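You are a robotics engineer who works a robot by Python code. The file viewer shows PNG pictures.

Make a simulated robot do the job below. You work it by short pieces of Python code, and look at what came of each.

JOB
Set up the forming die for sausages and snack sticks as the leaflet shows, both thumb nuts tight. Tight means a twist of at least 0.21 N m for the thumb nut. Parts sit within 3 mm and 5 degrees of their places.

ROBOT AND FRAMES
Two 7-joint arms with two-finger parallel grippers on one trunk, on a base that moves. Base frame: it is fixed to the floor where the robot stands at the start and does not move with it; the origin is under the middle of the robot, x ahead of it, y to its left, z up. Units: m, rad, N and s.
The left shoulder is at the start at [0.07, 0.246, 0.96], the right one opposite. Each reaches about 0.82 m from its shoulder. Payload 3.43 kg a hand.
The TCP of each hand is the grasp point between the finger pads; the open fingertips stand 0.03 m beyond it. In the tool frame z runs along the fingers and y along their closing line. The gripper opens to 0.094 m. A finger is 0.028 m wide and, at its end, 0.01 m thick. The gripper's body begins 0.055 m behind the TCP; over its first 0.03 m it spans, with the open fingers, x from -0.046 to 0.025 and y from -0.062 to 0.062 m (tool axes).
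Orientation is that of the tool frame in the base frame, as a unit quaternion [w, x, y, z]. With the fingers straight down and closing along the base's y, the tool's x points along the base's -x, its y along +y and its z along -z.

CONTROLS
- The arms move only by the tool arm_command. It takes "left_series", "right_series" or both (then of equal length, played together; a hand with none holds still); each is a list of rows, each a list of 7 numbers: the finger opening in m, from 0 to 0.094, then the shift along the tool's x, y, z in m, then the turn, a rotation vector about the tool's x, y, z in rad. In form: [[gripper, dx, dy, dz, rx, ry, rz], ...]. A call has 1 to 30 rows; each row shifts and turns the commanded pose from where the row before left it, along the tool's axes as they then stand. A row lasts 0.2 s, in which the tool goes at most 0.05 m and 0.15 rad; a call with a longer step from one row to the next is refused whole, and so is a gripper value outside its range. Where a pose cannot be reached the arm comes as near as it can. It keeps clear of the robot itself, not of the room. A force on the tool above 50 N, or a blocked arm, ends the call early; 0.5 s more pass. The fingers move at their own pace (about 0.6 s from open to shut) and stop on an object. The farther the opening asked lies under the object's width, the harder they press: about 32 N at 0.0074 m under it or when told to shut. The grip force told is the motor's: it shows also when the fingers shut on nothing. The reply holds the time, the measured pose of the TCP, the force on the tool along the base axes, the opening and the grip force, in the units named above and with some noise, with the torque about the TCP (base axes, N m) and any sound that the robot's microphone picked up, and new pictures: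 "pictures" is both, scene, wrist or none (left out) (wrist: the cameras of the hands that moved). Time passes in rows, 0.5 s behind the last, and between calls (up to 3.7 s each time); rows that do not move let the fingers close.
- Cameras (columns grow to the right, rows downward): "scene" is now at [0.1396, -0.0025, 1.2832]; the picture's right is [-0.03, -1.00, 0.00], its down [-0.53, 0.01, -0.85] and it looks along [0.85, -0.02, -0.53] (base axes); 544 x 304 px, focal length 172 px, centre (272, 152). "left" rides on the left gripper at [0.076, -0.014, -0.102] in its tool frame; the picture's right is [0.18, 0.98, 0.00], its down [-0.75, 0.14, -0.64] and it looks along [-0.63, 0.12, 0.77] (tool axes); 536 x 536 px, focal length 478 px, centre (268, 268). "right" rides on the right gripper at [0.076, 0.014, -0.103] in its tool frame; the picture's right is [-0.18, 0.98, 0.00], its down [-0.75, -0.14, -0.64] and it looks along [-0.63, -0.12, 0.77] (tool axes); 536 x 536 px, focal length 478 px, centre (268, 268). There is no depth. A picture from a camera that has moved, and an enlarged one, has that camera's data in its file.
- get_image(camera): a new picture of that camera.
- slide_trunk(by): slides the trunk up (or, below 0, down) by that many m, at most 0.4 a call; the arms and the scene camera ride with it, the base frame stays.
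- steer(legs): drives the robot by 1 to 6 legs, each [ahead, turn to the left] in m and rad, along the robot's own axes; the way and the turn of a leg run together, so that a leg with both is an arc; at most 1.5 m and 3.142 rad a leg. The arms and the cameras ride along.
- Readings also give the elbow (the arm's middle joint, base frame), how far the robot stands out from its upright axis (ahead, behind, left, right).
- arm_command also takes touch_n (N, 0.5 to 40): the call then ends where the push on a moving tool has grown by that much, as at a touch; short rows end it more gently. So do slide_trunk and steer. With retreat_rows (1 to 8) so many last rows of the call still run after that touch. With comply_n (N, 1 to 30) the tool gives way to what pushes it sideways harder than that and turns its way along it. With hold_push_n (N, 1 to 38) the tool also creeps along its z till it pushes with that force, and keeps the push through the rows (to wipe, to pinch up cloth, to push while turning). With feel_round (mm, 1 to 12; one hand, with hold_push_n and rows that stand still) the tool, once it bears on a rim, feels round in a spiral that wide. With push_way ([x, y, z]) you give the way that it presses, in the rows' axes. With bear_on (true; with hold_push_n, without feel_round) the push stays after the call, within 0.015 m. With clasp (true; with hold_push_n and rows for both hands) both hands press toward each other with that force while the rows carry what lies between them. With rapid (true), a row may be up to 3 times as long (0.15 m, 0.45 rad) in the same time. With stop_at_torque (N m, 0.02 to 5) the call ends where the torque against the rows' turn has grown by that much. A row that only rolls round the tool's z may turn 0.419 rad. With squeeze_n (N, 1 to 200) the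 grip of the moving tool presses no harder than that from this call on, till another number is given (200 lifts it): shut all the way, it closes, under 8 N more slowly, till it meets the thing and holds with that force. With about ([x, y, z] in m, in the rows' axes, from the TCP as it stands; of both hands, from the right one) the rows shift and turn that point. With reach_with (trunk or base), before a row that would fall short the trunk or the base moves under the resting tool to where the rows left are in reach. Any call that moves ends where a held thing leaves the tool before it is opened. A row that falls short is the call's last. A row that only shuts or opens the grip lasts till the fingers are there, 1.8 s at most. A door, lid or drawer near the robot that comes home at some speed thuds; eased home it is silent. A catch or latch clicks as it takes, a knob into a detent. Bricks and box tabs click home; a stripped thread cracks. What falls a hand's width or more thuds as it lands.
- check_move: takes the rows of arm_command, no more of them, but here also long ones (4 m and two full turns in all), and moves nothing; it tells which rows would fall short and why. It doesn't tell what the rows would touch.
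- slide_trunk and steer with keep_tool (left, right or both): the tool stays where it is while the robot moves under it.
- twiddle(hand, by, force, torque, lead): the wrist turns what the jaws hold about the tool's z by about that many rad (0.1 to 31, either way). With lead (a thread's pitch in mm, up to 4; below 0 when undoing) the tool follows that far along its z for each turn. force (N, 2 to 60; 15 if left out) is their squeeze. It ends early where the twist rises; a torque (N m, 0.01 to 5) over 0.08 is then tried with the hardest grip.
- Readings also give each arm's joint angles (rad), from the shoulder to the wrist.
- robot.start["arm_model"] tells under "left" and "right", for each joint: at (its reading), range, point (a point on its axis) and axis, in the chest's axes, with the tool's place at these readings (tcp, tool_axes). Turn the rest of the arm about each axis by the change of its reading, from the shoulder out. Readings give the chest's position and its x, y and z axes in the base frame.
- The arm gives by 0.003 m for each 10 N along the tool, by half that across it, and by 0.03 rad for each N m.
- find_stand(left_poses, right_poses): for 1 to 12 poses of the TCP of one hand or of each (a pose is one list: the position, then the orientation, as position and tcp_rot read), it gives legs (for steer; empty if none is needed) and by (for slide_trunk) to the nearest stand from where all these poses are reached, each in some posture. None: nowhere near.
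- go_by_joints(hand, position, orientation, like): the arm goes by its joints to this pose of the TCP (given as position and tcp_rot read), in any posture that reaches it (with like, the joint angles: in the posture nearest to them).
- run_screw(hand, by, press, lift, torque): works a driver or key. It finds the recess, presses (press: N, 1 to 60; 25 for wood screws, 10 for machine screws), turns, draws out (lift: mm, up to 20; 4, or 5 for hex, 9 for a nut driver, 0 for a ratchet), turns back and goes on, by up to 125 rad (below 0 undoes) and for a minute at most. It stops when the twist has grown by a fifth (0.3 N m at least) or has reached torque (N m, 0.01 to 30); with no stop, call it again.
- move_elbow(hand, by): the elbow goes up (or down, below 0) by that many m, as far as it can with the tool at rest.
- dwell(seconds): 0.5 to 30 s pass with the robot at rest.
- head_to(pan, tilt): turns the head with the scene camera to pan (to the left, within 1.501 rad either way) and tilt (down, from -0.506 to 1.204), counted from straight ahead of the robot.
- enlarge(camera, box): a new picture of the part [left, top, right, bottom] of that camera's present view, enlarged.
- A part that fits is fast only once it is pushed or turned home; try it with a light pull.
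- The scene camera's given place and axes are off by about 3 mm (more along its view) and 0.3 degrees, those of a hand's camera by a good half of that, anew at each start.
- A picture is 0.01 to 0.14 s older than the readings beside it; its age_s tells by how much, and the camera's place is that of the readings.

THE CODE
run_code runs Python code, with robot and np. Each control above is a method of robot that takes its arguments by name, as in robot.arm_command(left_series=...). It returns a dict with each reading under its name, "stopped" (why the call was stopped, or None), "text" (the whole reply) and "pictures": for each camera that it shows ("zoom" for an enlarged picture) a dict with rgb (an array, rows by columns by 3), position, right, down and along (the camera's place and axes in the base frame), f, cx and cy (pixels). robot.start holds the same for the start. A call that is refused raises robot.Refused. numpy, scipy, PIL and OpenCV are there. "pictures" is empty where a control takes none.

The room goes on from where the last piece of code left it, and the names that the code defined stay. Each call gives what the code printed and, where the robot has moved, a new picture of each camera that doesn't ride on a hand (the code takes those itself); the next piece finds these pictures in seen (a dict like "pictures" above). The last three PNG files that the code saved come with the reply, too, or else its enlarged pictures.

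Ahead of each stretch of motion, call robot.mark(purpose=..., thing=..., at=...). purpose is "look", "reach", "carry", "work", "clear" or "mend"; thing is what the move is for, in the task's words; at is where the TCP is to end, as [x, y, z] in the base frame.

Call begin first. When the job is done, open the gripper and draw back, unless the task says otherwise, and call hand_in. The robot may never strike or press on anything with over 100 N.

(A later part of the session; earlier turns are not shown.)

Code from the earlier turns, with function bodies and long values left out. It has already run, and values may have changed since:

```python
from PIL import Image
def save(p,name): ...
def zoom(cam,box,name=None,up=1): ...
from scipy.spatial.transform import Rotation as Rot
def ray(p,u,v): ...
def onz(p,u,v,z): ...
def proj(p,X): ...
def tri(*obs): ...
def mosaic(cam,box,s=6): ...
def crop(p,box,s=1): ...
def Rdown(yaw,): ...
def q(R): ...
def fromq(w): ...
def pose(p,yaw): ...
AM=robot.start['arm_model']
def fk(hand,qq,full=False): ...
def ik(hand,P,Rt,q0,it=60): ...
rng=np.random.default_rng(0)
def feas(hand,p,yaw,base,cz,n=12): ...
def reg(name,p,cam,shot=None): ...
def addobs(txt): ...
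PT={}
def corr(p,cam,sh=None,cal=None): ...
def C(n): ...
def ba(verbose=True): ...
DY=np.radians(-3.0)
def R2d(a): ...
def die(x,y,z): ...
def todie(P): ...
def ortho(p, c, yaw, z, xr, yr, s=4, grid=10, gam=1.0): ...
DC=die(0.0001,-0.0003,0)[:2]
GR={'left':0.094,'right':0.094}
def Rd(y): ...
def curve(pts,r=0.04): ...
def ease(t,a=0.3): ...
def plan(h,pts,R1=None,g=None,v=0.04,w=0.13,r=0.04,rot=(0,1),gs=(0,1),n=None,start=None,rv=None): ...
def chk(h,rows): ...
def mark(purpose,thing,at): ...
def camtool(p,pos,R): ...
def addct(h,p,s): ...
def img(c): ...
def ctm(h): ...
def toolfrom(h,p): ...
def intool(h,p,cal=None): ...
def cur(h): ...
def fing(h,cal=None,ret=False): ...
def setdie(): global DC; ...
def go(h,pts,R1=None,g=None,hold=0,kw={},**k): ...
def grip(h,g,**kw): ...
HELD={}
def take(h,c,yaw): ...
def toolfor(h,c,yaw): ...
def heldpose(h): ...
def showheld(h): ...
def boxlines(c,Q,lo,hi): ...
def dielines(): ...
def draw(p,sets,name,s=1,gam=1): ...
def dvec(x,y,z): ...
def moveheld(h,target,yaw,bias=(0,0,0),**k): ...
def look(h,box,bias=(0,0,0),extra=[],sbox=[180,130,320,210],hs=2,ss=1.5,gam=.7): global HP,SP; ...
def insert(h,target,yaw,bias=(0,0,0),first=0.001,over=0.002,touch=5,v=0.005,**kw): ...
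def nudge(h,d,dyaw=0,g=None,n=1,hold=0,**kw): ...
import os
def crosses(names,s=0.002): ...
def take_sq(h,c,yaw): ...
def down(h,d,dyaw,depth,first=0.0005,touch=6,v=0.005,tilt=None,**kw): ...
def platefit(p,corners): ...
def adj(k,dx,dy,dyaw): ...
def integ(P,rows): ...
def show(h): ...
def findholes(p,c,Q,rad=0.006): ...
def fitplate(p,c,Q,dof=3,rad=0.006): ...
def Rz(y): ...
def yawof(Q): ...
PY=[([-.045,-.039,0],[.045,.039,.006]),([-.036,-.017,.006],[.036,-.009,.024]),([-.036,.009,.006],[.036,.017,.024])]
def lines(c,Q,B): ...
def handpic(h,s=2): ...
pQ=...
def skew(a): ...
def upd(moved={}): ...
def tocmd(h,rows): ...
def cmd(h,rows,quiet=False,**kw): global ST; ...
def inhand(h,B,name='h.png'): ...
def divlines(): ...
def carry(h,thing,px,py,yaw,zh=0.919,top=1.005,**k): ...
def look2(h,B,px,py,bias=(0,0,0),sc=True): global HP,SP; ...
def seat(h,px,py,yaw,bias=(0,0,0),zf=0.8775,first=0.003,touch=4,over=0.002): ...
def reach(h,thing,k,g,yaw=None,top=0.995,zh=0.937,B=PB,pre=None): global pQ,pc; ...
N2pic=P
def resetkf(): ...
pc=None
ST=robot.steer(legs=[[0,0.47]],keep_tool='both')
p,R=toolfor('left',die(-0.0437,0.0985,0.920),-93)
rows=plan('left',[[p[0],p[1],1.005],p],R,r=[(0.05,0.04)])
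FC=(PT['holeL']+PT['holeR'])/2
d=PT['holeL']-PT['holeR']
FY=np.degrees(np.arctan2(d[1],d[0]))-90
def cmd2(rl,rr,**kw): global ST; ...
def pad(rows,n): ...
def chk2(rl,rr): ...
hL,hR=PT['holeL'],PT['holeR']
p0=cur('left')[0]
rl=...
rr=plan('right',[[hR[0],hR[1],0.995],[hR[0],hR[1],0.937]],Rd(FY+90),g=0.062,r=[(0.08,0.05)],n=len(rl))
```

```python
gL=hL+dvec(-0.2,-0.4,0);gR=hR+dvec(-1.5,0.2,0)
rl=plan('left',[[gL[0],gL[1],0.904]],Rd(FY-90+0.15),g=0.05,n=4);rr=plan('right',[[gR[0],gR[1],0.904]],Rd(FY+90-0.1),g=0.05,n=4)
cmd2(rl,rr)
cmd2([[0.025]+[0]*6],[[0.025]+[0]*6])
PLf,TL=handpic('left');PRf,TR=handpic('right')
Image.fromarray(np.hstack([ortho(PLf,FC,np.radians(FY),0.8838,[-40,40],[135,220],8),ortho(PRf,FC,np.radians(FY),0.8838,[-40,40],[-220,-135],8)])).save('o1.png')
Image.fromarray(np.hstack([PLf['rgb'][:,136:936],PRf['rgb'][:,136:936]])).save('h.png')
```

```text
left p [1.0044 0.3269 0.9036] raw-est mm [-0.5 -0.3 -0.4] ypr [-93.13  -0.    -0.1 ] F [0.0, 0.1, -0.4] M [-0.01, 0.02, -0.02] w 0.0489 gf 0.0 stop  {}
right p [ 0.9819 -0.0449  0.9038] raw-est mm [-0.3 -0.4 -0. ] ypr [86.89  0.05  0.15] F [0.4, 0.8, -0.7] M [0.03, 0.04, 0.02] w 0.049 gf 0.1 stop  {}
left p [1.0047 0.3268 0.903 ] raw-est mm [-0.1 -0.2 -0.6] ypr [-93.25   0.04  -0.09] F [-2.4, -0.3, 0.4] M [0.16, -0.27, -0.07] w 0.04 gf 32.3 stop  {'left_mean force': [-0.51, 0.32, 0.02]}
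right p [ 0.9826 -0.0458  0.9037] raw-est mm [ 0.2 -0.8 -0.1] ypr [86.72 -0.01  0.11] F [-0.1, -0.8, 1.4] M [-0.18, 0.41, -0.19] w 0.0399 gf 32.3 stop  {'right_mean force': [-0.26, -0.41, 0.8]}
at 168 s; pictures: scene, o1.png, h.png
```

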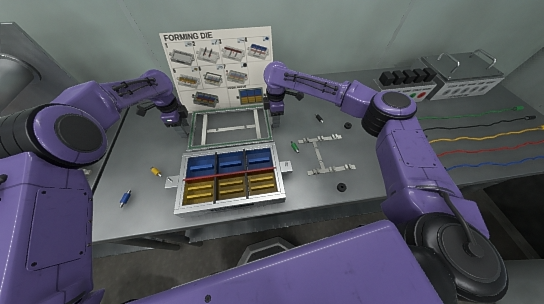

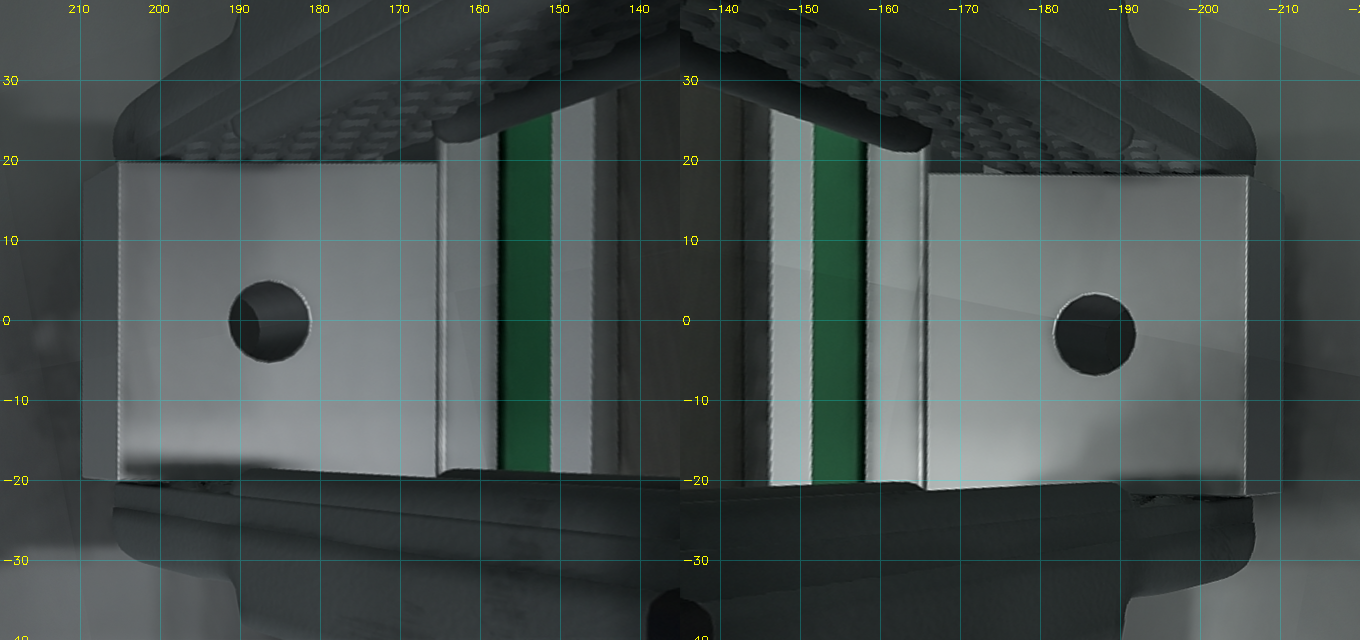

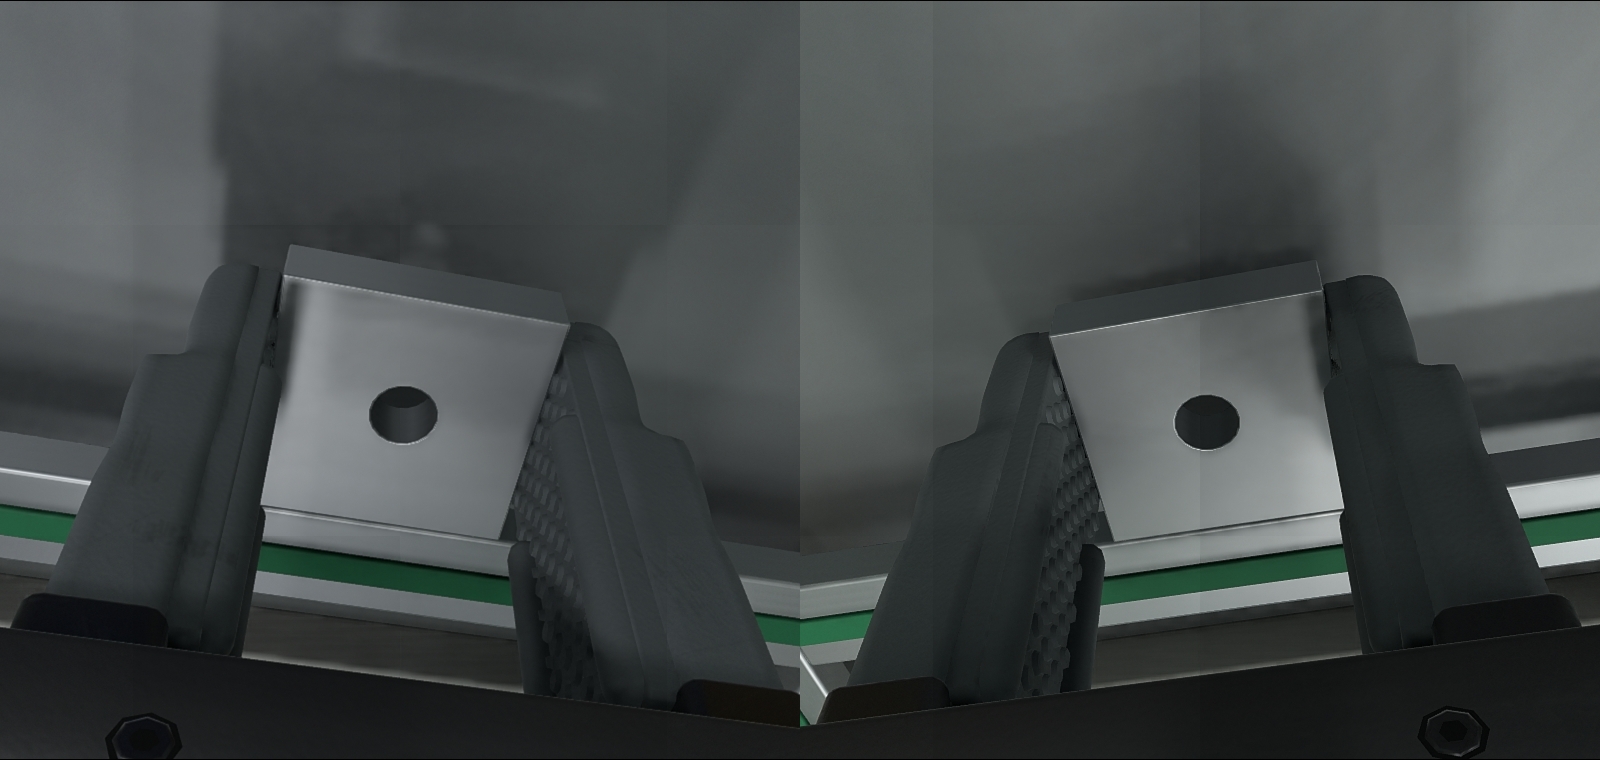

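```python
def fr(x,y,z): return np.r_[FC[:2]+R2d(np.radians(FY))@[x/1e3,y/1e3],z]
take('left',fr(-0.2,186.2,0.8838),FY);take('right',fr(-1.7,-186.8,0.8838),FY)
dL=die(0,0.1865,0.956)-hL;dR=die(0,-0.1865,0.956)-hR;dL[2]=dR[2]=0.956-0.8838
def fpath(h,d,n=None):
    p0,R0=cur(h);p=p0+d
    return plan(h,[p0+[0,0,0.09],[p[0],p[1],p0[2]+0.09],p],Rz(-3.0-FY)*R0,r=[(0.045,0.06),(0.05,0.02)],v=0.022,n=n)
rl=fpath('left',dL);rr=fpath('right',dR,len(rl))
def lugview(z=0.911):
    global PLf,PRf
    PLf,TL=handpic('left');PRf,TR=handpic('right');ims=[]
    for h,P,s in [('left',PLf,1),('right',PRf,-1)]:
        c,Q=heldpose(h);showheld(h)
        lo,hi=([-.02,-.0213,-.01],[.02,.0187,0]) if s>0 else ([-.02,-.0187,-.01],[.02,.0213,0])
        A=np.linspace(0,2*np.pi,25);circ=lambda c,r:[(c+r*np.array([np.cos(a),np.sin(a),0]),c+r*np.array([np.cos(b),np.sin(b),0])) for a,b in zip(A,A[1:])]
        dl=boxlines(die(0,s*.1863,0.911),Rz(-3),lo[:2]+[0],hi)+circ(die(0,s*.1863,0.936),.0035)+circ(die(0,s*.1863,0.911),.0035)+dielines()
        ims.append(draw(P,[(dl,(255,255,0)),(boxlines(c,Q,lo,hi)+circ(c,.005),(255,0,255))],None,gam=.8)[:,136:936])
    Image.fromarray(np.hstack(ims)).save('h.png')
    Image.fromarray(np.hstack([ortho(PLf,DC,DY,z,[-40,40],[135,220],8),ortho(PRf,DC,DY,z,[-40,40],[-220,-135],8)])).save('o1.png')
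if chk2(rl,rr):
    mark('carry','frame',die(0,0.1865,0.941))
    cmd2(pad(rl,len(rl)+2),pad(rr,len(rl)+2)); lugview()
```

```text
held [ 0.001  -0.0002  0.0192]
held [-0.0012  0.0002  0.0199]
21 every row is in reach
left p [0.7681 0.3394 0.9766] raw-est mm [ 0.9 -0.2  0.7] ypr [-93.16  -0.05  -0.11] F [-1.0, -2.1, -2.8] M [-0.06, -0.14, -0.23] w 0.04 gf 32.3 stop  {'left_mean force': [-1.02, -2.19, -2.85]}
right p [ 0.7464 -0.0325  0.9756] raw-est mm [ 0.6 -0.1 -0.4] ypr [86.83  0.23  0.2 ] F [1.1, 1.7, -3.0] M [-0.01, 0.13, -0.27] w 0.0399 gf 32.0 stop  {'right_mean force': [1.89, 2.1, -3.62]}
part in die mm [  1.1 186.3 957.4] [-0.07 -0.09 -0.01]
part in die mm [  -1.3 -186.   955.7] [-0.06  0.25  0.08]
at 173 s; pictures: scene, h.png, o1.png
```

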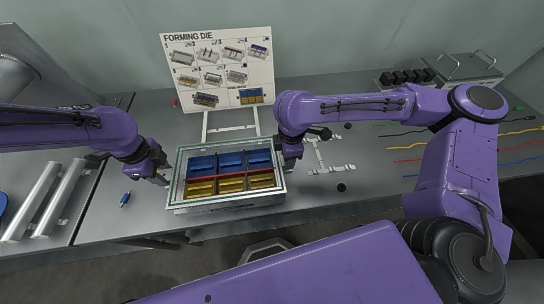

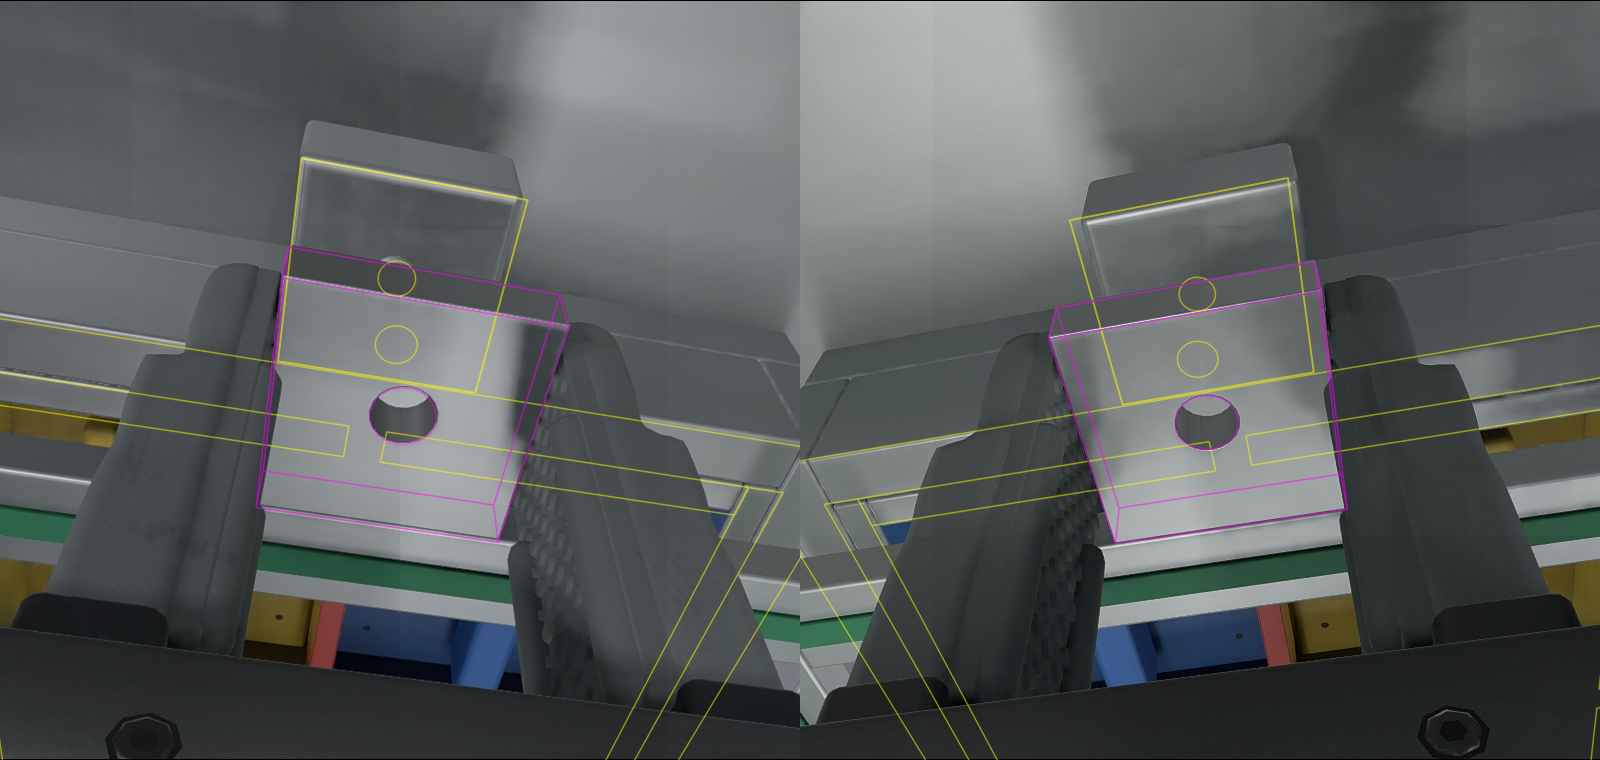

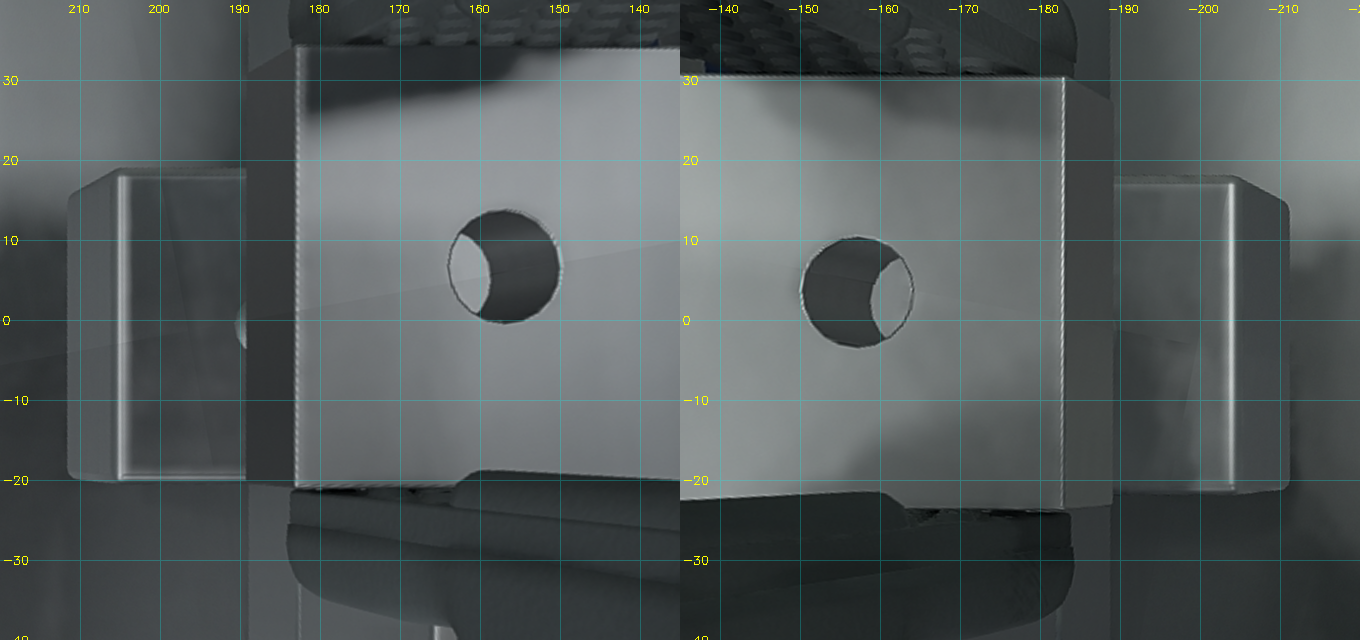

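```python
def drows(h,d,first,depth,n1=2,n2=11):
    p0,R0=cur(h);p1=p0+dvec(d[0],d[1],-first)
    return plan(h,[p1],R0,n=n1)+plan(h,[p0+dvec(d[0],d[1],-depth)],R0,n=n2,start=(p1,R0))
cmd2(drows('left',(-1.7,0.0),5.5,37.5),drows('right',(-0.5,0.5),4.5,36.5),touch_n=7)
lugview();os.remove('o1.png')
S9=mosaic('scene',[150,135,310,220]);draw(corr(S9,'scene'),[],'s.png',1.5,gam=.8);
```

```text
left p [0.7675 0.3409 0.9423] raw-est mm [0. 0. 0.] ypr [-92.92  -0.06  -0.01] F [0.4, 2.2, -3.1] M [-0.16, -0.1, -0.09] w 0.04 gf 31.6 stop stopped in row 13 (left hand): the force on the tool changed by as much as was asked; the  {}
right p [ 0.7478 -0.0317  0.9427] raw-est mm [0. 0. 0.] ypr [86.98  0.18  0.07] F [-0.1, -3.8, -1.9] M [0.04, 0.15, 0.05] w 0.0399 gf 31.5 stop stopped in row 13 (left hand): the force on the tool changed by as much as was asked; the  {}
part in die mm [  0.4 187.8 923.1] [ 0.16 -0.09  0.09]
part in die mm [   0.2 -185.1  922.8] [ 0.09  0.18 -0.05]
at 176 s; pictures: scene, h.png, s.png
```

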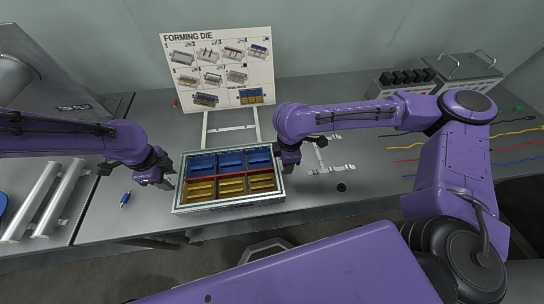

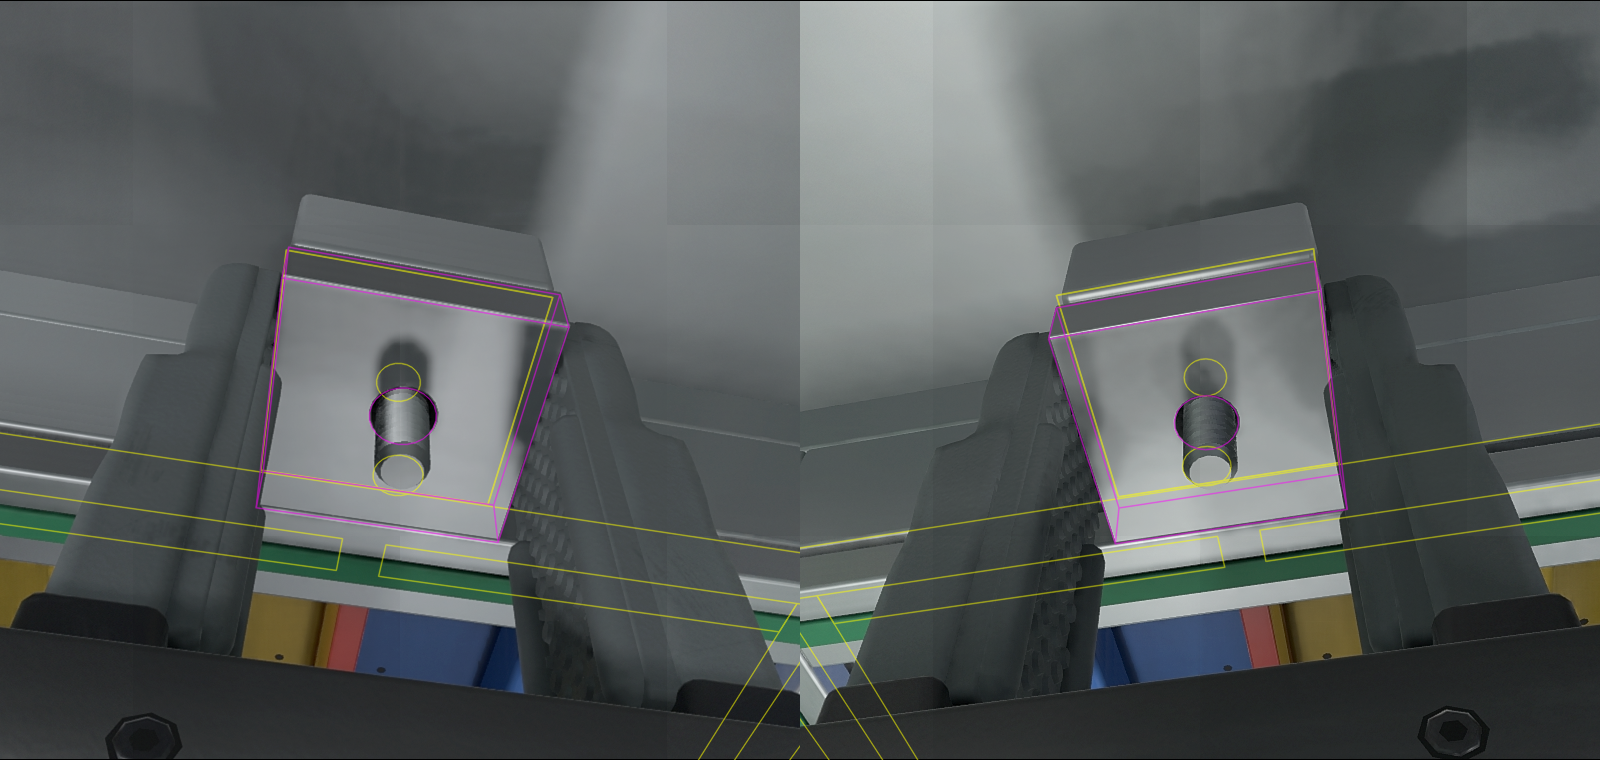

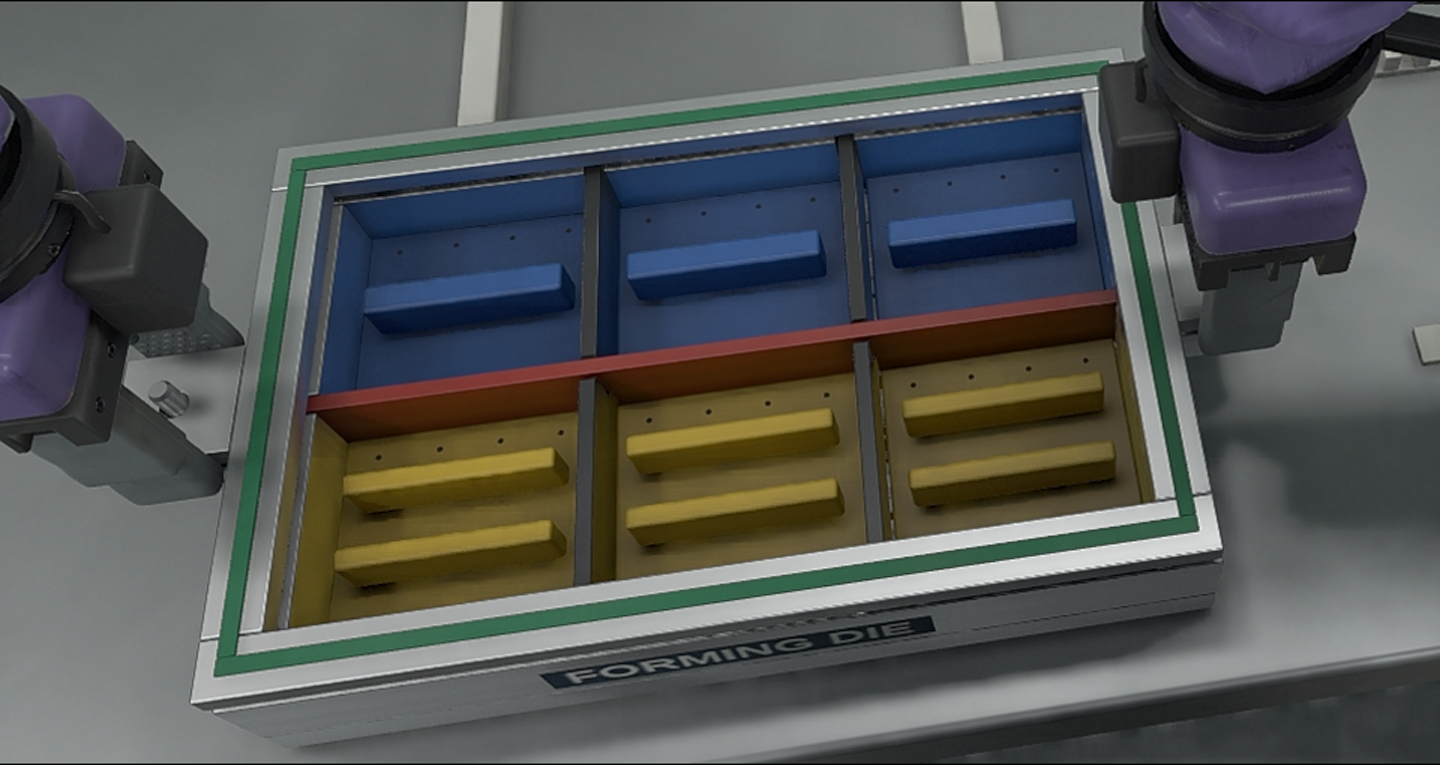

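```python
mark('clear','frame',cur('left')[0]+[0,0,0.06])
cmd2([[0.025,0,0,0.0012,0,0,0],[0.056,0,0,0,0,0,0]],[[0.025,0,0,0.0012,0,0,0],[0.056,0,0,0,0,0,0]])
print('nut2 top',tri((C('S2'),1455,507),(N2pic,81,499)), PT['nut1'])
n2=tri((C('S2'),1455,507),(N2pic,81,499))[0];n1=PT['nut1']
Image.fromarray(np.hstack([ortho(N2pic,n2,0,0.8775,[-28,28],[-28,28],10,grid=5,gam=.5),ortho(C('RA'),n1,0,0.8775,[-28,28],[-28,28],10,grid=5,gam=.5),ortho(C('SB'),n1,0,0.8775,[-36,20],[-28,28],10,grid=5,gam=.5)])).save('o1.png')
bx,by,bh=ST['robot x, y, heading']
for back in [0,0.05,0.08,0.11]:
    b=[bx-back*np.cos(bh),by-back*np.sin(bh),bh]
    print(back,[ (lambda f: None if f is None else float(f[0]))(feas(h,p,y,b,1.141,6)) for h,p,y in [('right',[n2[0],n2[1],.897],30),('right',[n1[0],n1[1],.897],0),('right',[n1[0],n1[1],.99],0),('right',die(0,-.186,.96),30),('right',die(0,.186,.96),60),('right',die(0,.186,1.0),60)]])
```

```text
left p [0.7659 0.3399 0.9415] raw-est mm [-0.2 -0.1  0.1] ypr [-92.94   0.09  -0.  ] F [-0.8, 0.2, 0.4] M [0.0, -0.03, 0.03] w 0.0558 gf 0.1 stop  {}
right p [ 0.7455 -0.0311  0.9417] raw-est mm [-0.3  0.1  0. ] ypr [86.95  0.16 -0.02] F [0.5, 0.5, 0.0] M [-0.01, 0.0, -0.02] w 0.0558 gf 0.0 stop  {}
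nut2 top (array([ 0.9026, -0.3446,  0.8759]), [0.0002, 0.0002]) [ 0.6496 -0.2031  0.8773]
0 [0.97, None, None, 0.25, None, None]
0.05 [1.18, None, None, 0.44, None, None]
0.08 [1.07, 0.12, 0.11, 0.55, None, None]
0.11 [0.84, 0.22, 0.22, 0.68, None, None]
at 177 s; pictures: scene, o1.png
```

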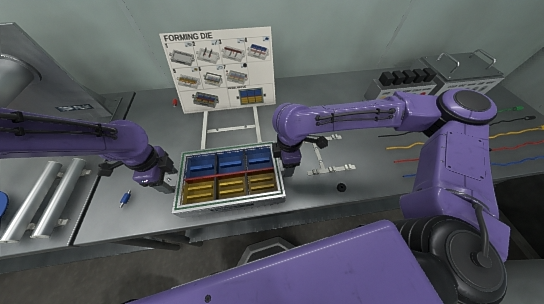

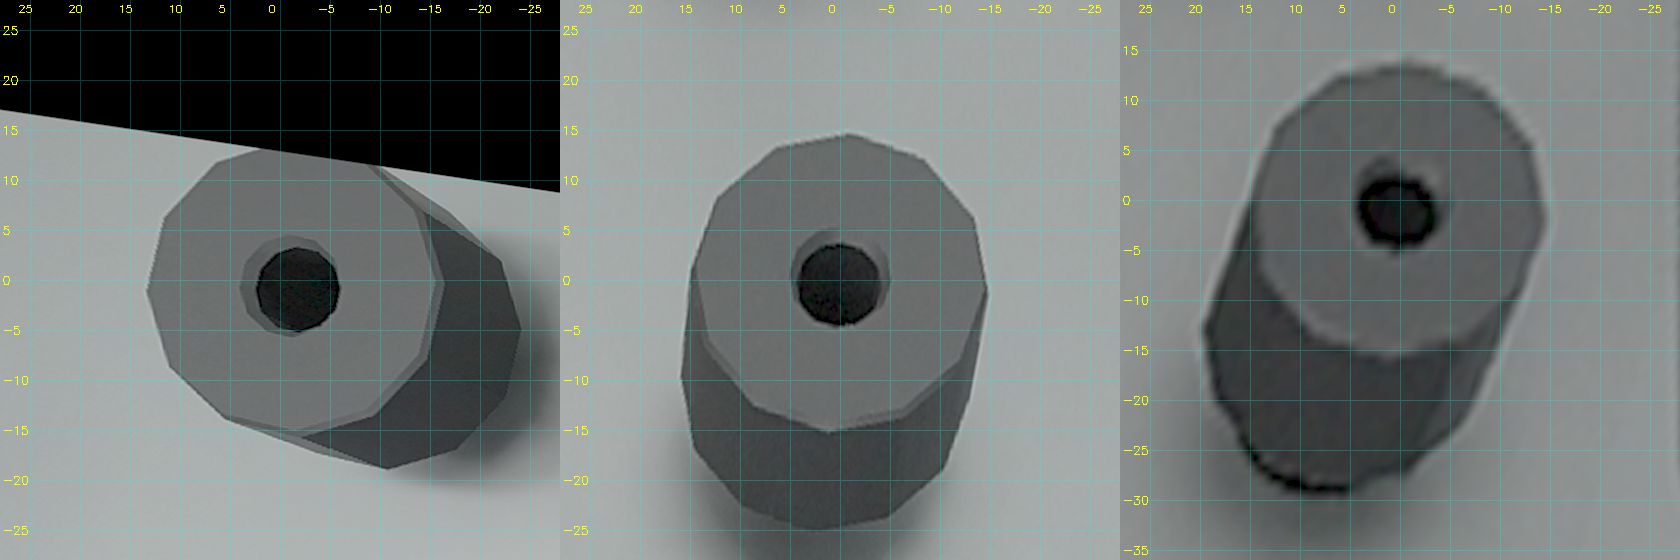

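```python
def feas2(hand,p,yaw,base,cz=1.141,n=8):
    Rb=Rot.from_euler('z',base[2]).as_matrix()
    P=Rb.T@(np.array(p)-[base[0],base[1],cz]);Rt=Rb.T@Rdown(np.radians(yaw)).as_matrix()
    lo,hi=np.array(AM[hand]['range']).T;best=None
    for k in range(n):
        s=np.array([1.8,0.9,1.3,1.5,-0.9,-1.8,0.3])+(rng.normal(size=7)*0.4 if k else 0)
        r=ik(hand,P,Rt,np.clip(s,lo,hi))
        if r is not None and r[5]<0:
            mg=np.minimum(r-lo,hi-r).min()
            if best is None or mg>best[0]: best=(round(float(mg),2),round(float(r[6]),2))
    return best
def drive(b,legs):
    x,y,h=b
    for s,t in legs:
        k=s*np.sinc(t/2/np.pi);x+=k*np.cos(h+t/2);y+=k*np.sin(h+t/2);h+=t
    return [x,y,h]
for legs in [[[-0.13,0],[0,0.25]],[[-0.13,-0.3],[0,0.5]],[[-0.13,-0.45],[0,0.65]],[[-0.14,-0.3],[0,0.6]],[[-0.11,0]],[[-0.11,0],[0.08,0.35]]]:
    b=drive([bx,by,bh],legs)
    print(legs,np.round(b,3),[feas2('right',p,y,b) for p,y in [([n2[0],n2[1],.897],47),([n1[0],n1[1],.897],41),([n1[0],n1[1],.98],41),(die(0,-.186,.96),87),(die(0,.186,.955),87),(die(0,.186,1.0),87)]])
```

```text
[[-0.13, 0], [0, 0.25]] [0.236 0.073 0.315] [(1.05, -0.19), (0.11, 0.69), (0.1, 0.92), (0.49, 0.07), (0.12, 0.24), (0.1, 0.26)]
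[[-0.13, -0.3], [0, 0.5]] [0.237 0.092 0.265] [(0.94, -0.26), (0.16, 0.63), (0.14, 0.83), (0.52, 0.19), (0.12, 0.23), (0.11, 0.27)]
[[-0.13, -0.45], [0, 0.65]] [0.238 0.102 0.265] [(0.93, -0.28), (0.16, 0.6), (0.15, 0.82), (0.5, 0.14), (0.19, 0.28), (0.18, 0.27)]
[[-0.14, -0.3], [0, 0.6]] [0.227 0.093 0.365] [(0.98, -0.29), (0.13, 0.58), (0.12, 0.86), (0.46, 0.13), (0.35, 0.31), (0.34, 0.32)]
[[-0.11, 0]] [0.256 0.074 0.065] [(0.84, -0.21), (0.22, 0.67), (0.21, 0.82), (0.68, 0.17), None, None]
[[-0.11, 0], [0.08, 0.35]] [0.333 0.093 0.415] [(0.75, -0.13), None, None, (0.03, 0.46), (0.54, 0.78), (0.53, 0.77)]
at 177 s; pictures: none, as the robot has not moved
```

```python
pl,pr=cur('left')[0],cur('right')[0]
rl=plan('left',[[pl[0],pl[1],1.04],[pl[0],pl[1]+0.08,1.06]],r=[(0.04,0.05)],v=0.035);rr=plan('right',[[pr[0],pr[1],1.0]],n=len(rl))
assert chk2(rl,rr)
mark('clear','frame',[pl[0],pl[1]+0.08,1.06])
cmd2(rl,rr)
mark('reach','first thumb nut',[n1[0],n1[1],0.896])
ST=robot.steer(legs=[[-0.148,-0.17],[0,0.46]],keep_tool='right'); print(ST['stopped'],ST['robot x, y, heading'],ST['chest position'])
resetkf()
rows=plan('right',[[n1[0],n1[1],0.995],[n1[0],n1[1],0.93]],Rd(71),g=0.05,r=[(0.07,0.05)]);chk('right',rows+[[0.04,0,0,0.035,0,0,0]])
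S10=mosaic('scene',[200,95,380,185]);draw(corr(S10,'scene'),[],'s.png',1.3,gam=.8);
```

```text
7 every row is in reach
left p [0.7642 0.4197 1.0607] raw-est mm [-0.7 -0.1  0.3] ypr [-92.99   0.02  -0.01] F [0.4, 1.2, -0.5] M [0.03, -0.02, -0.01] w 0.0558 gf 0.1 stop  {}
right p [ 0.7454 -0.0314  1.    ] raw-est mm [-0.2 -0.1  0. ] ypr [86.99  0.19  0.07] F [0.2, 0.0, -0.1] M [0.01, 0.01, -0.02] w 0.0558 gf 0.0 stop  {}
None [0.2189, 0.0868, 0.36] [0.2172, 0.085, 1.1407]
left p [0.5031 0.5224 1.0604] raw-est mm [-0.  0. -0.] ypr [-76.01  -0.04   0.32] F [-0.1, 0.6, -0.4] M [-0.03, -0.03, 0.0] w 0.0558 gf 0.1 stop  {}
right p [ 0.7456 -0.0302  0.9999] raw-est mm [ 0.  0. -0.] ypr [87.65 -0.15  0.25] F [0.0, 0.2, -0.3] M [-0.03, 0.05, -0.04] w 0.0558 gf 0.2 stop  {}
every row is in reach
at 187 s; pictures: scene, s.png
```

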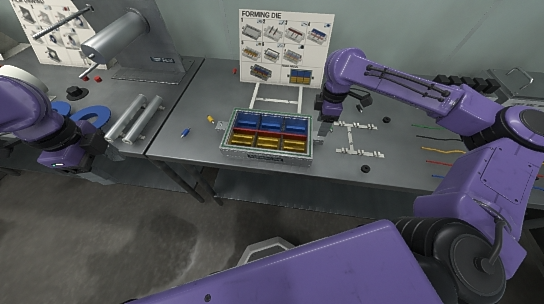

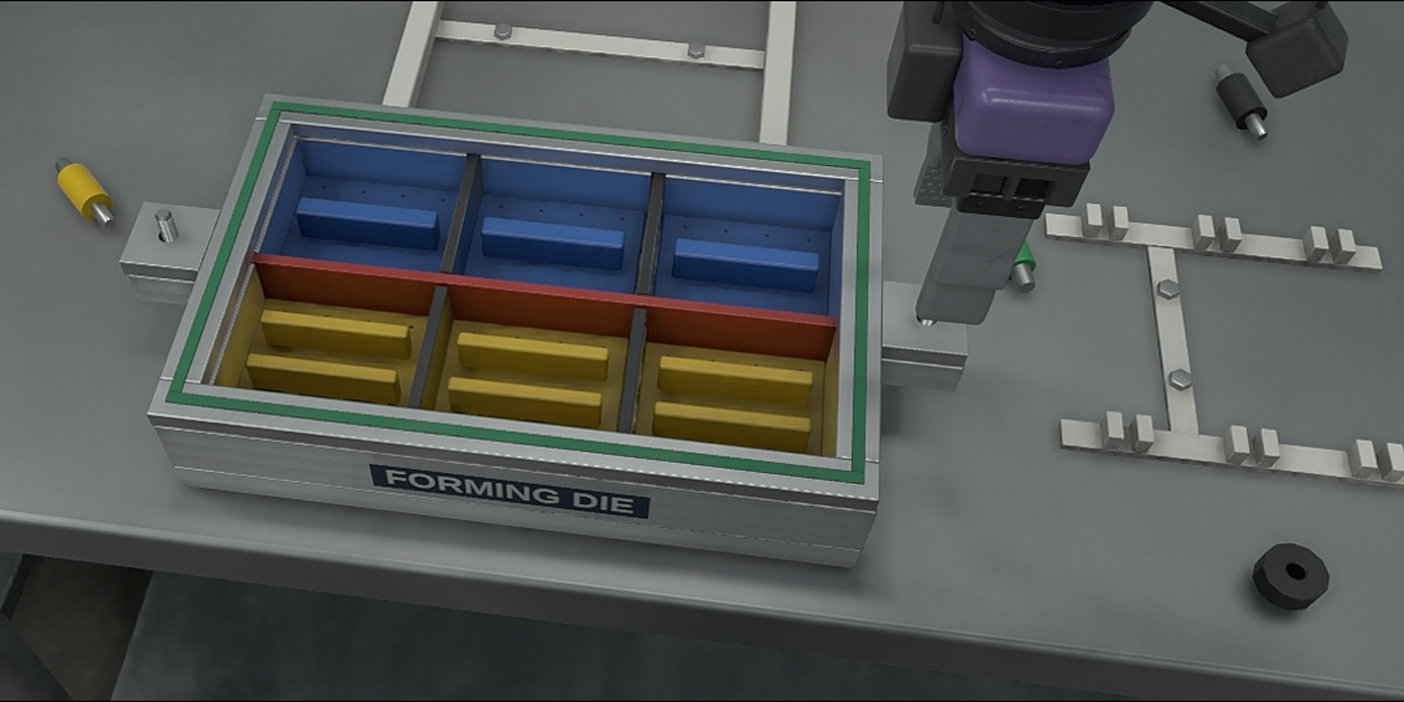

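```python
cmd('right',rows+[[0.05]+[0]*6]);print(ST['right_joint angles'],ST['right_elbow'])
P,T=handpic('right');save(P,'h.png')
Image.fromarray(ortho(P,n1,np.radians(71),0.877,[-28,28],[-28,28],12,grid=5,gam=.5)).save('o1.png')
```

```text
right p [ 0.6494 -0.2009  0.9291] raw-est mm [-0.   0.7 -0.2] ypr [71.03 -0.1   0.05] F [-0.2, -0.5, 1.7] M [0.0, -0.04, -0.02] w 0.0499 gf 0.0 stop  {}
[1.852, 1.976, 1.26, 2.37, -1.038, -1.972, 0.173] [0.3889, -0.4064, 1.1019]
at 190 s; pictures: scene, h.png, o1.png
```

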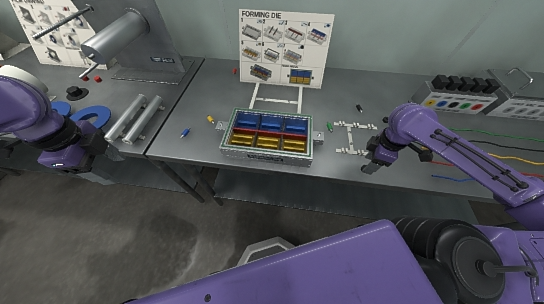

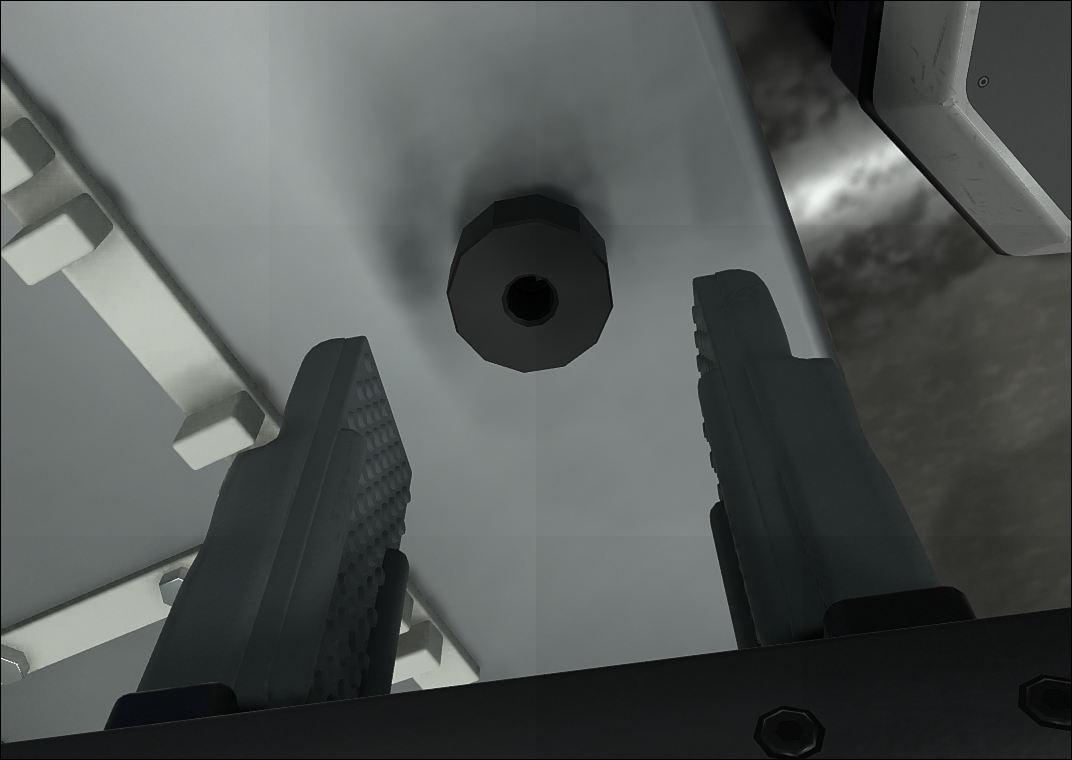

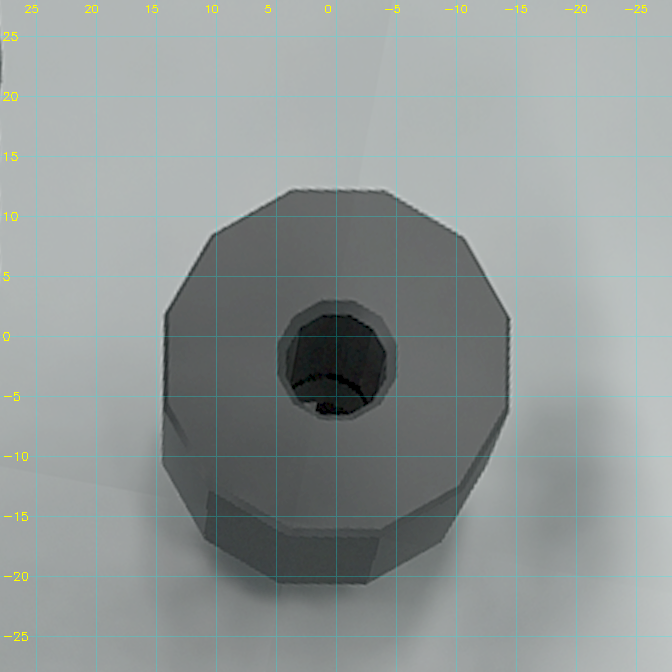

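```python
nc=np.r_[n1[:2]+R2d(np.radians(71))@[-0.0020,-0.0001],0.877]
go('right',[[nc[0],nc[1],0.8958]],Rd(70.8),g=0.038,v=0.012)
grip('right',0.015)
def toolortho(h,zt,name,s=3):
    P,T=handpic(h,s);D=Rd(0);V=dict(T)
    for k in ['position','right','down','along']: V[k]=D.apply(T[k])
    im=ortho(V,[0,0],0,-zt,[-28,28],[-28,28],12,grid=5,gam=.5)
    if name: Image.fromarray(im).save(name)
    return im
toolortho('right',0.0188,'o1.png');
```

```text
right p [ 0.6488 -0.206   0.8961] raw-est mm [-0.1 -0.1  0. ] ypr [70.6   0.12 -0.11] F [-0.1, 0.8, 0.2] M [-0.01, 0.02, -0.02] w 0.0367 gf 0.0 stop  {}
right p [ 0.6488 -0.206   0.8961] raw-est mm [-0. -0. -0.] ypr [70.59  0.13 -0.11] F [0.1, 0.9, 0.2] M [0.0, 0.01, -0.01] w 0.0282 gf 32.3 stop  {'right_mean force': [0.04, 0.24, 0.22]}
at 192 s; pictures: scene, o1.png
```

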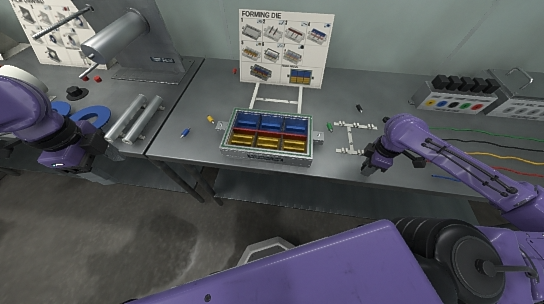

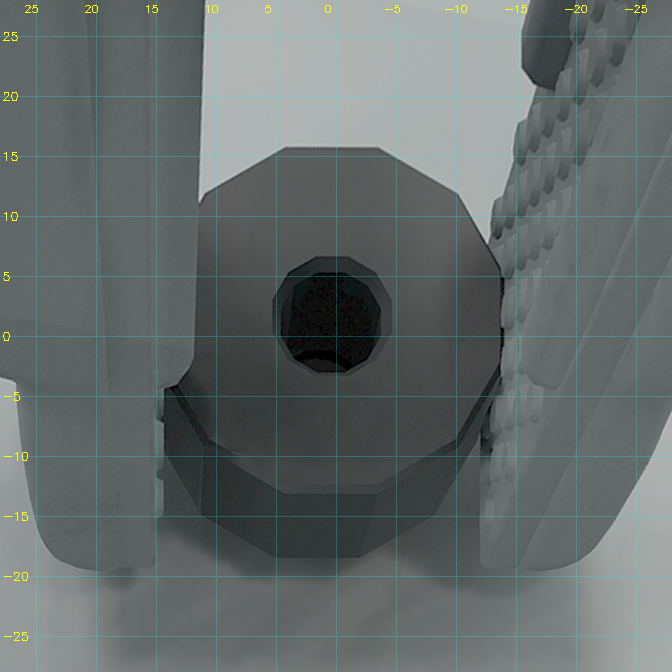

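```python
HELD['right']=(np.array([-0.0016,0.0003,0.0188+0.017]),Rd(0).inv())
def circ(c,r,n=24):
    A=np.linspace(0,2*np.pi,n+1);return [(c+r*np.array([np.cos(a),np.sin(a),0]),c+r*np.array([np.cos(b),np.sin(b),0])) for a,b in zip(A,A[1:])]
def nutview(s):
    global P,T,SP
    P,T=handpic('right',3);c,Q=heldpose('right');showheld('right')
    lo,hi=([-.02,-.0213,0],[.02,.0187,0]) if s>0 else ([-.02,-.0187,0],[.02,.0213,0])
    dl=boxlines(die(0,s*.1863,0.9213),Rz(-3),lo,hi)+circ(die(0,s*.1863,0.936),.003)+circ(die(0,s*.1863,0.9213),.004)
    nl=circ(c,.004)+circ(c+[0,0,.017],.0145)
    a=ortho(P,die(0,s*.1863,0),DY,0.9213,[-35,35],[-35,35],10,grid=5,gam=.6)
    u,v=proj(corr(img('scene'),'scene'),die(0,s*.186,0.935));SP=corr(mosaic('scene',[int(u)-20,int(v)-20,int(u)+20,int(v)+20]),'scene')
    b=draw(SP,[(dl,(255,255,0)),(nl,(255,0,255))],None,700/240,gam=.6)
    Image.fromarray(np.hstack([a,b])).save('o1.png')
p,R=toolfor('right',die(0,-0.1863,0.947),135);p0=cur('right')[0]
rows=plan('right',[[p0[0],p0[1],1.01],[p[0],p[1],1.01],p],R,r=[(0.08,0.08),(0.05,0.025)],rot=(0.05,0.95));chk('right',rows)
mark('carry','first thumb nut',p-[0,0,0.012])
cmd('right',rows+[[0.015]+[0]*6]);print(ST['right_joint angles'],[v for k,v in ST.items() if 'allow' in k])
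nutview(-1)
```

```text
every row is in reach
right p [ 0.7484 -0.0324  0.9833] raw-est mm [-0.2  0.1  0.3] ypr [135.     0.11   0.05] F [0.1, 0.6, -0.6] M [-0.03, -0.02, -0.02] w 0.0282 gf 32.2 stop  {}
[1.773, 1.215, 1.438, 1.988, -0.846, -1.946, -0.597] [[5.236, -2.443]]
part in die mm [  -0.5 -186.1  947.5] [138.     0.11   0.04]
at 196 s; pictures: scene, o1.png
```

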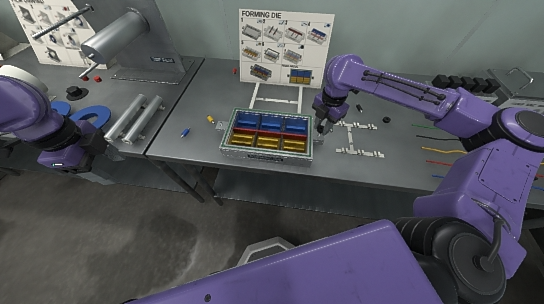

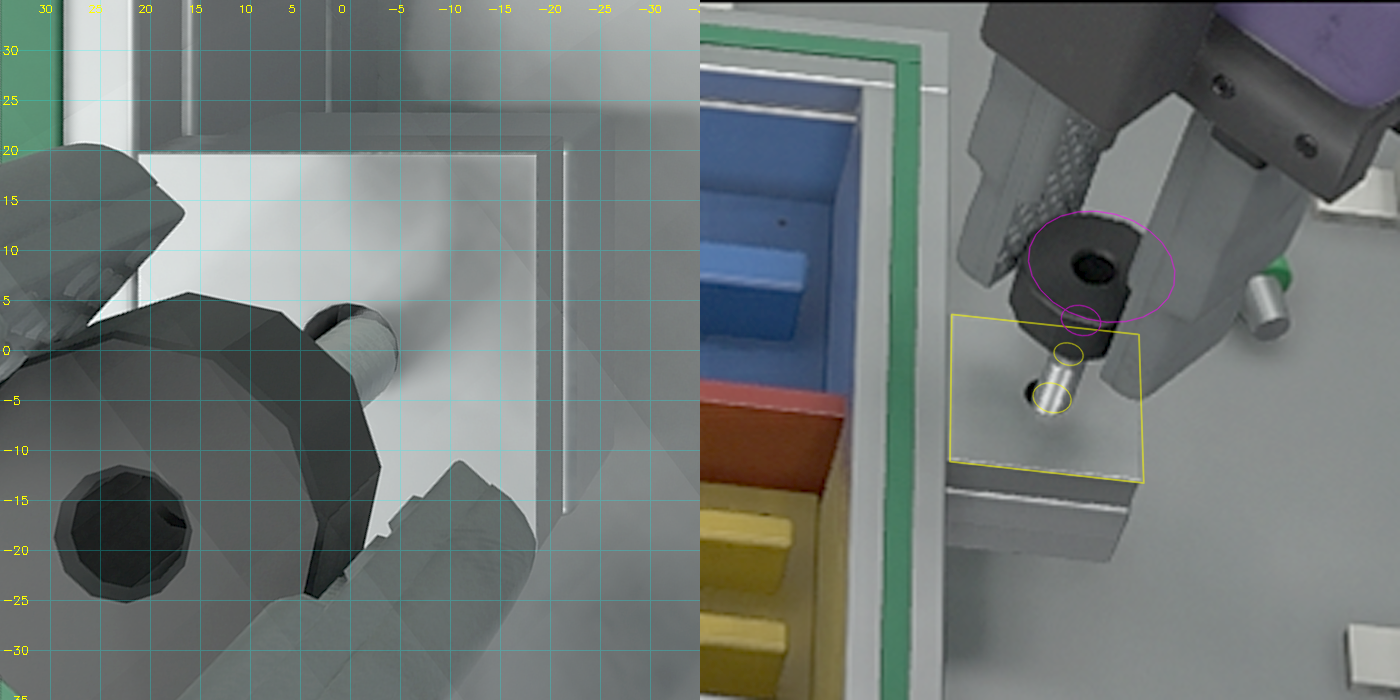

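```python
down('right',(0.2,-1.0),0,0.020,first=0.004,touch=4,v=0.003)
nutview(-1)
```

```text
right p [ 0.7485 -0.0338  0.9644] raw-est mm [-0. -0.  0.] ypr [135.07   0.29   0.05] F [-3.2, 0.1, -0.9] M [0.02, 0.08, 0.03] w 0.0282 gf 32.4 stop stopped in row 10 (right hand): the force on the tool changed by as much as was asked; the {}
part in die mm [  -0.4 -187.5  928.6] [138.07   0.29   0.03]
part in die mm [  -0.4 -187.5  928.6] [138.07   0.29   0.03]
at 198 s; pictures: scene, o1.png
```

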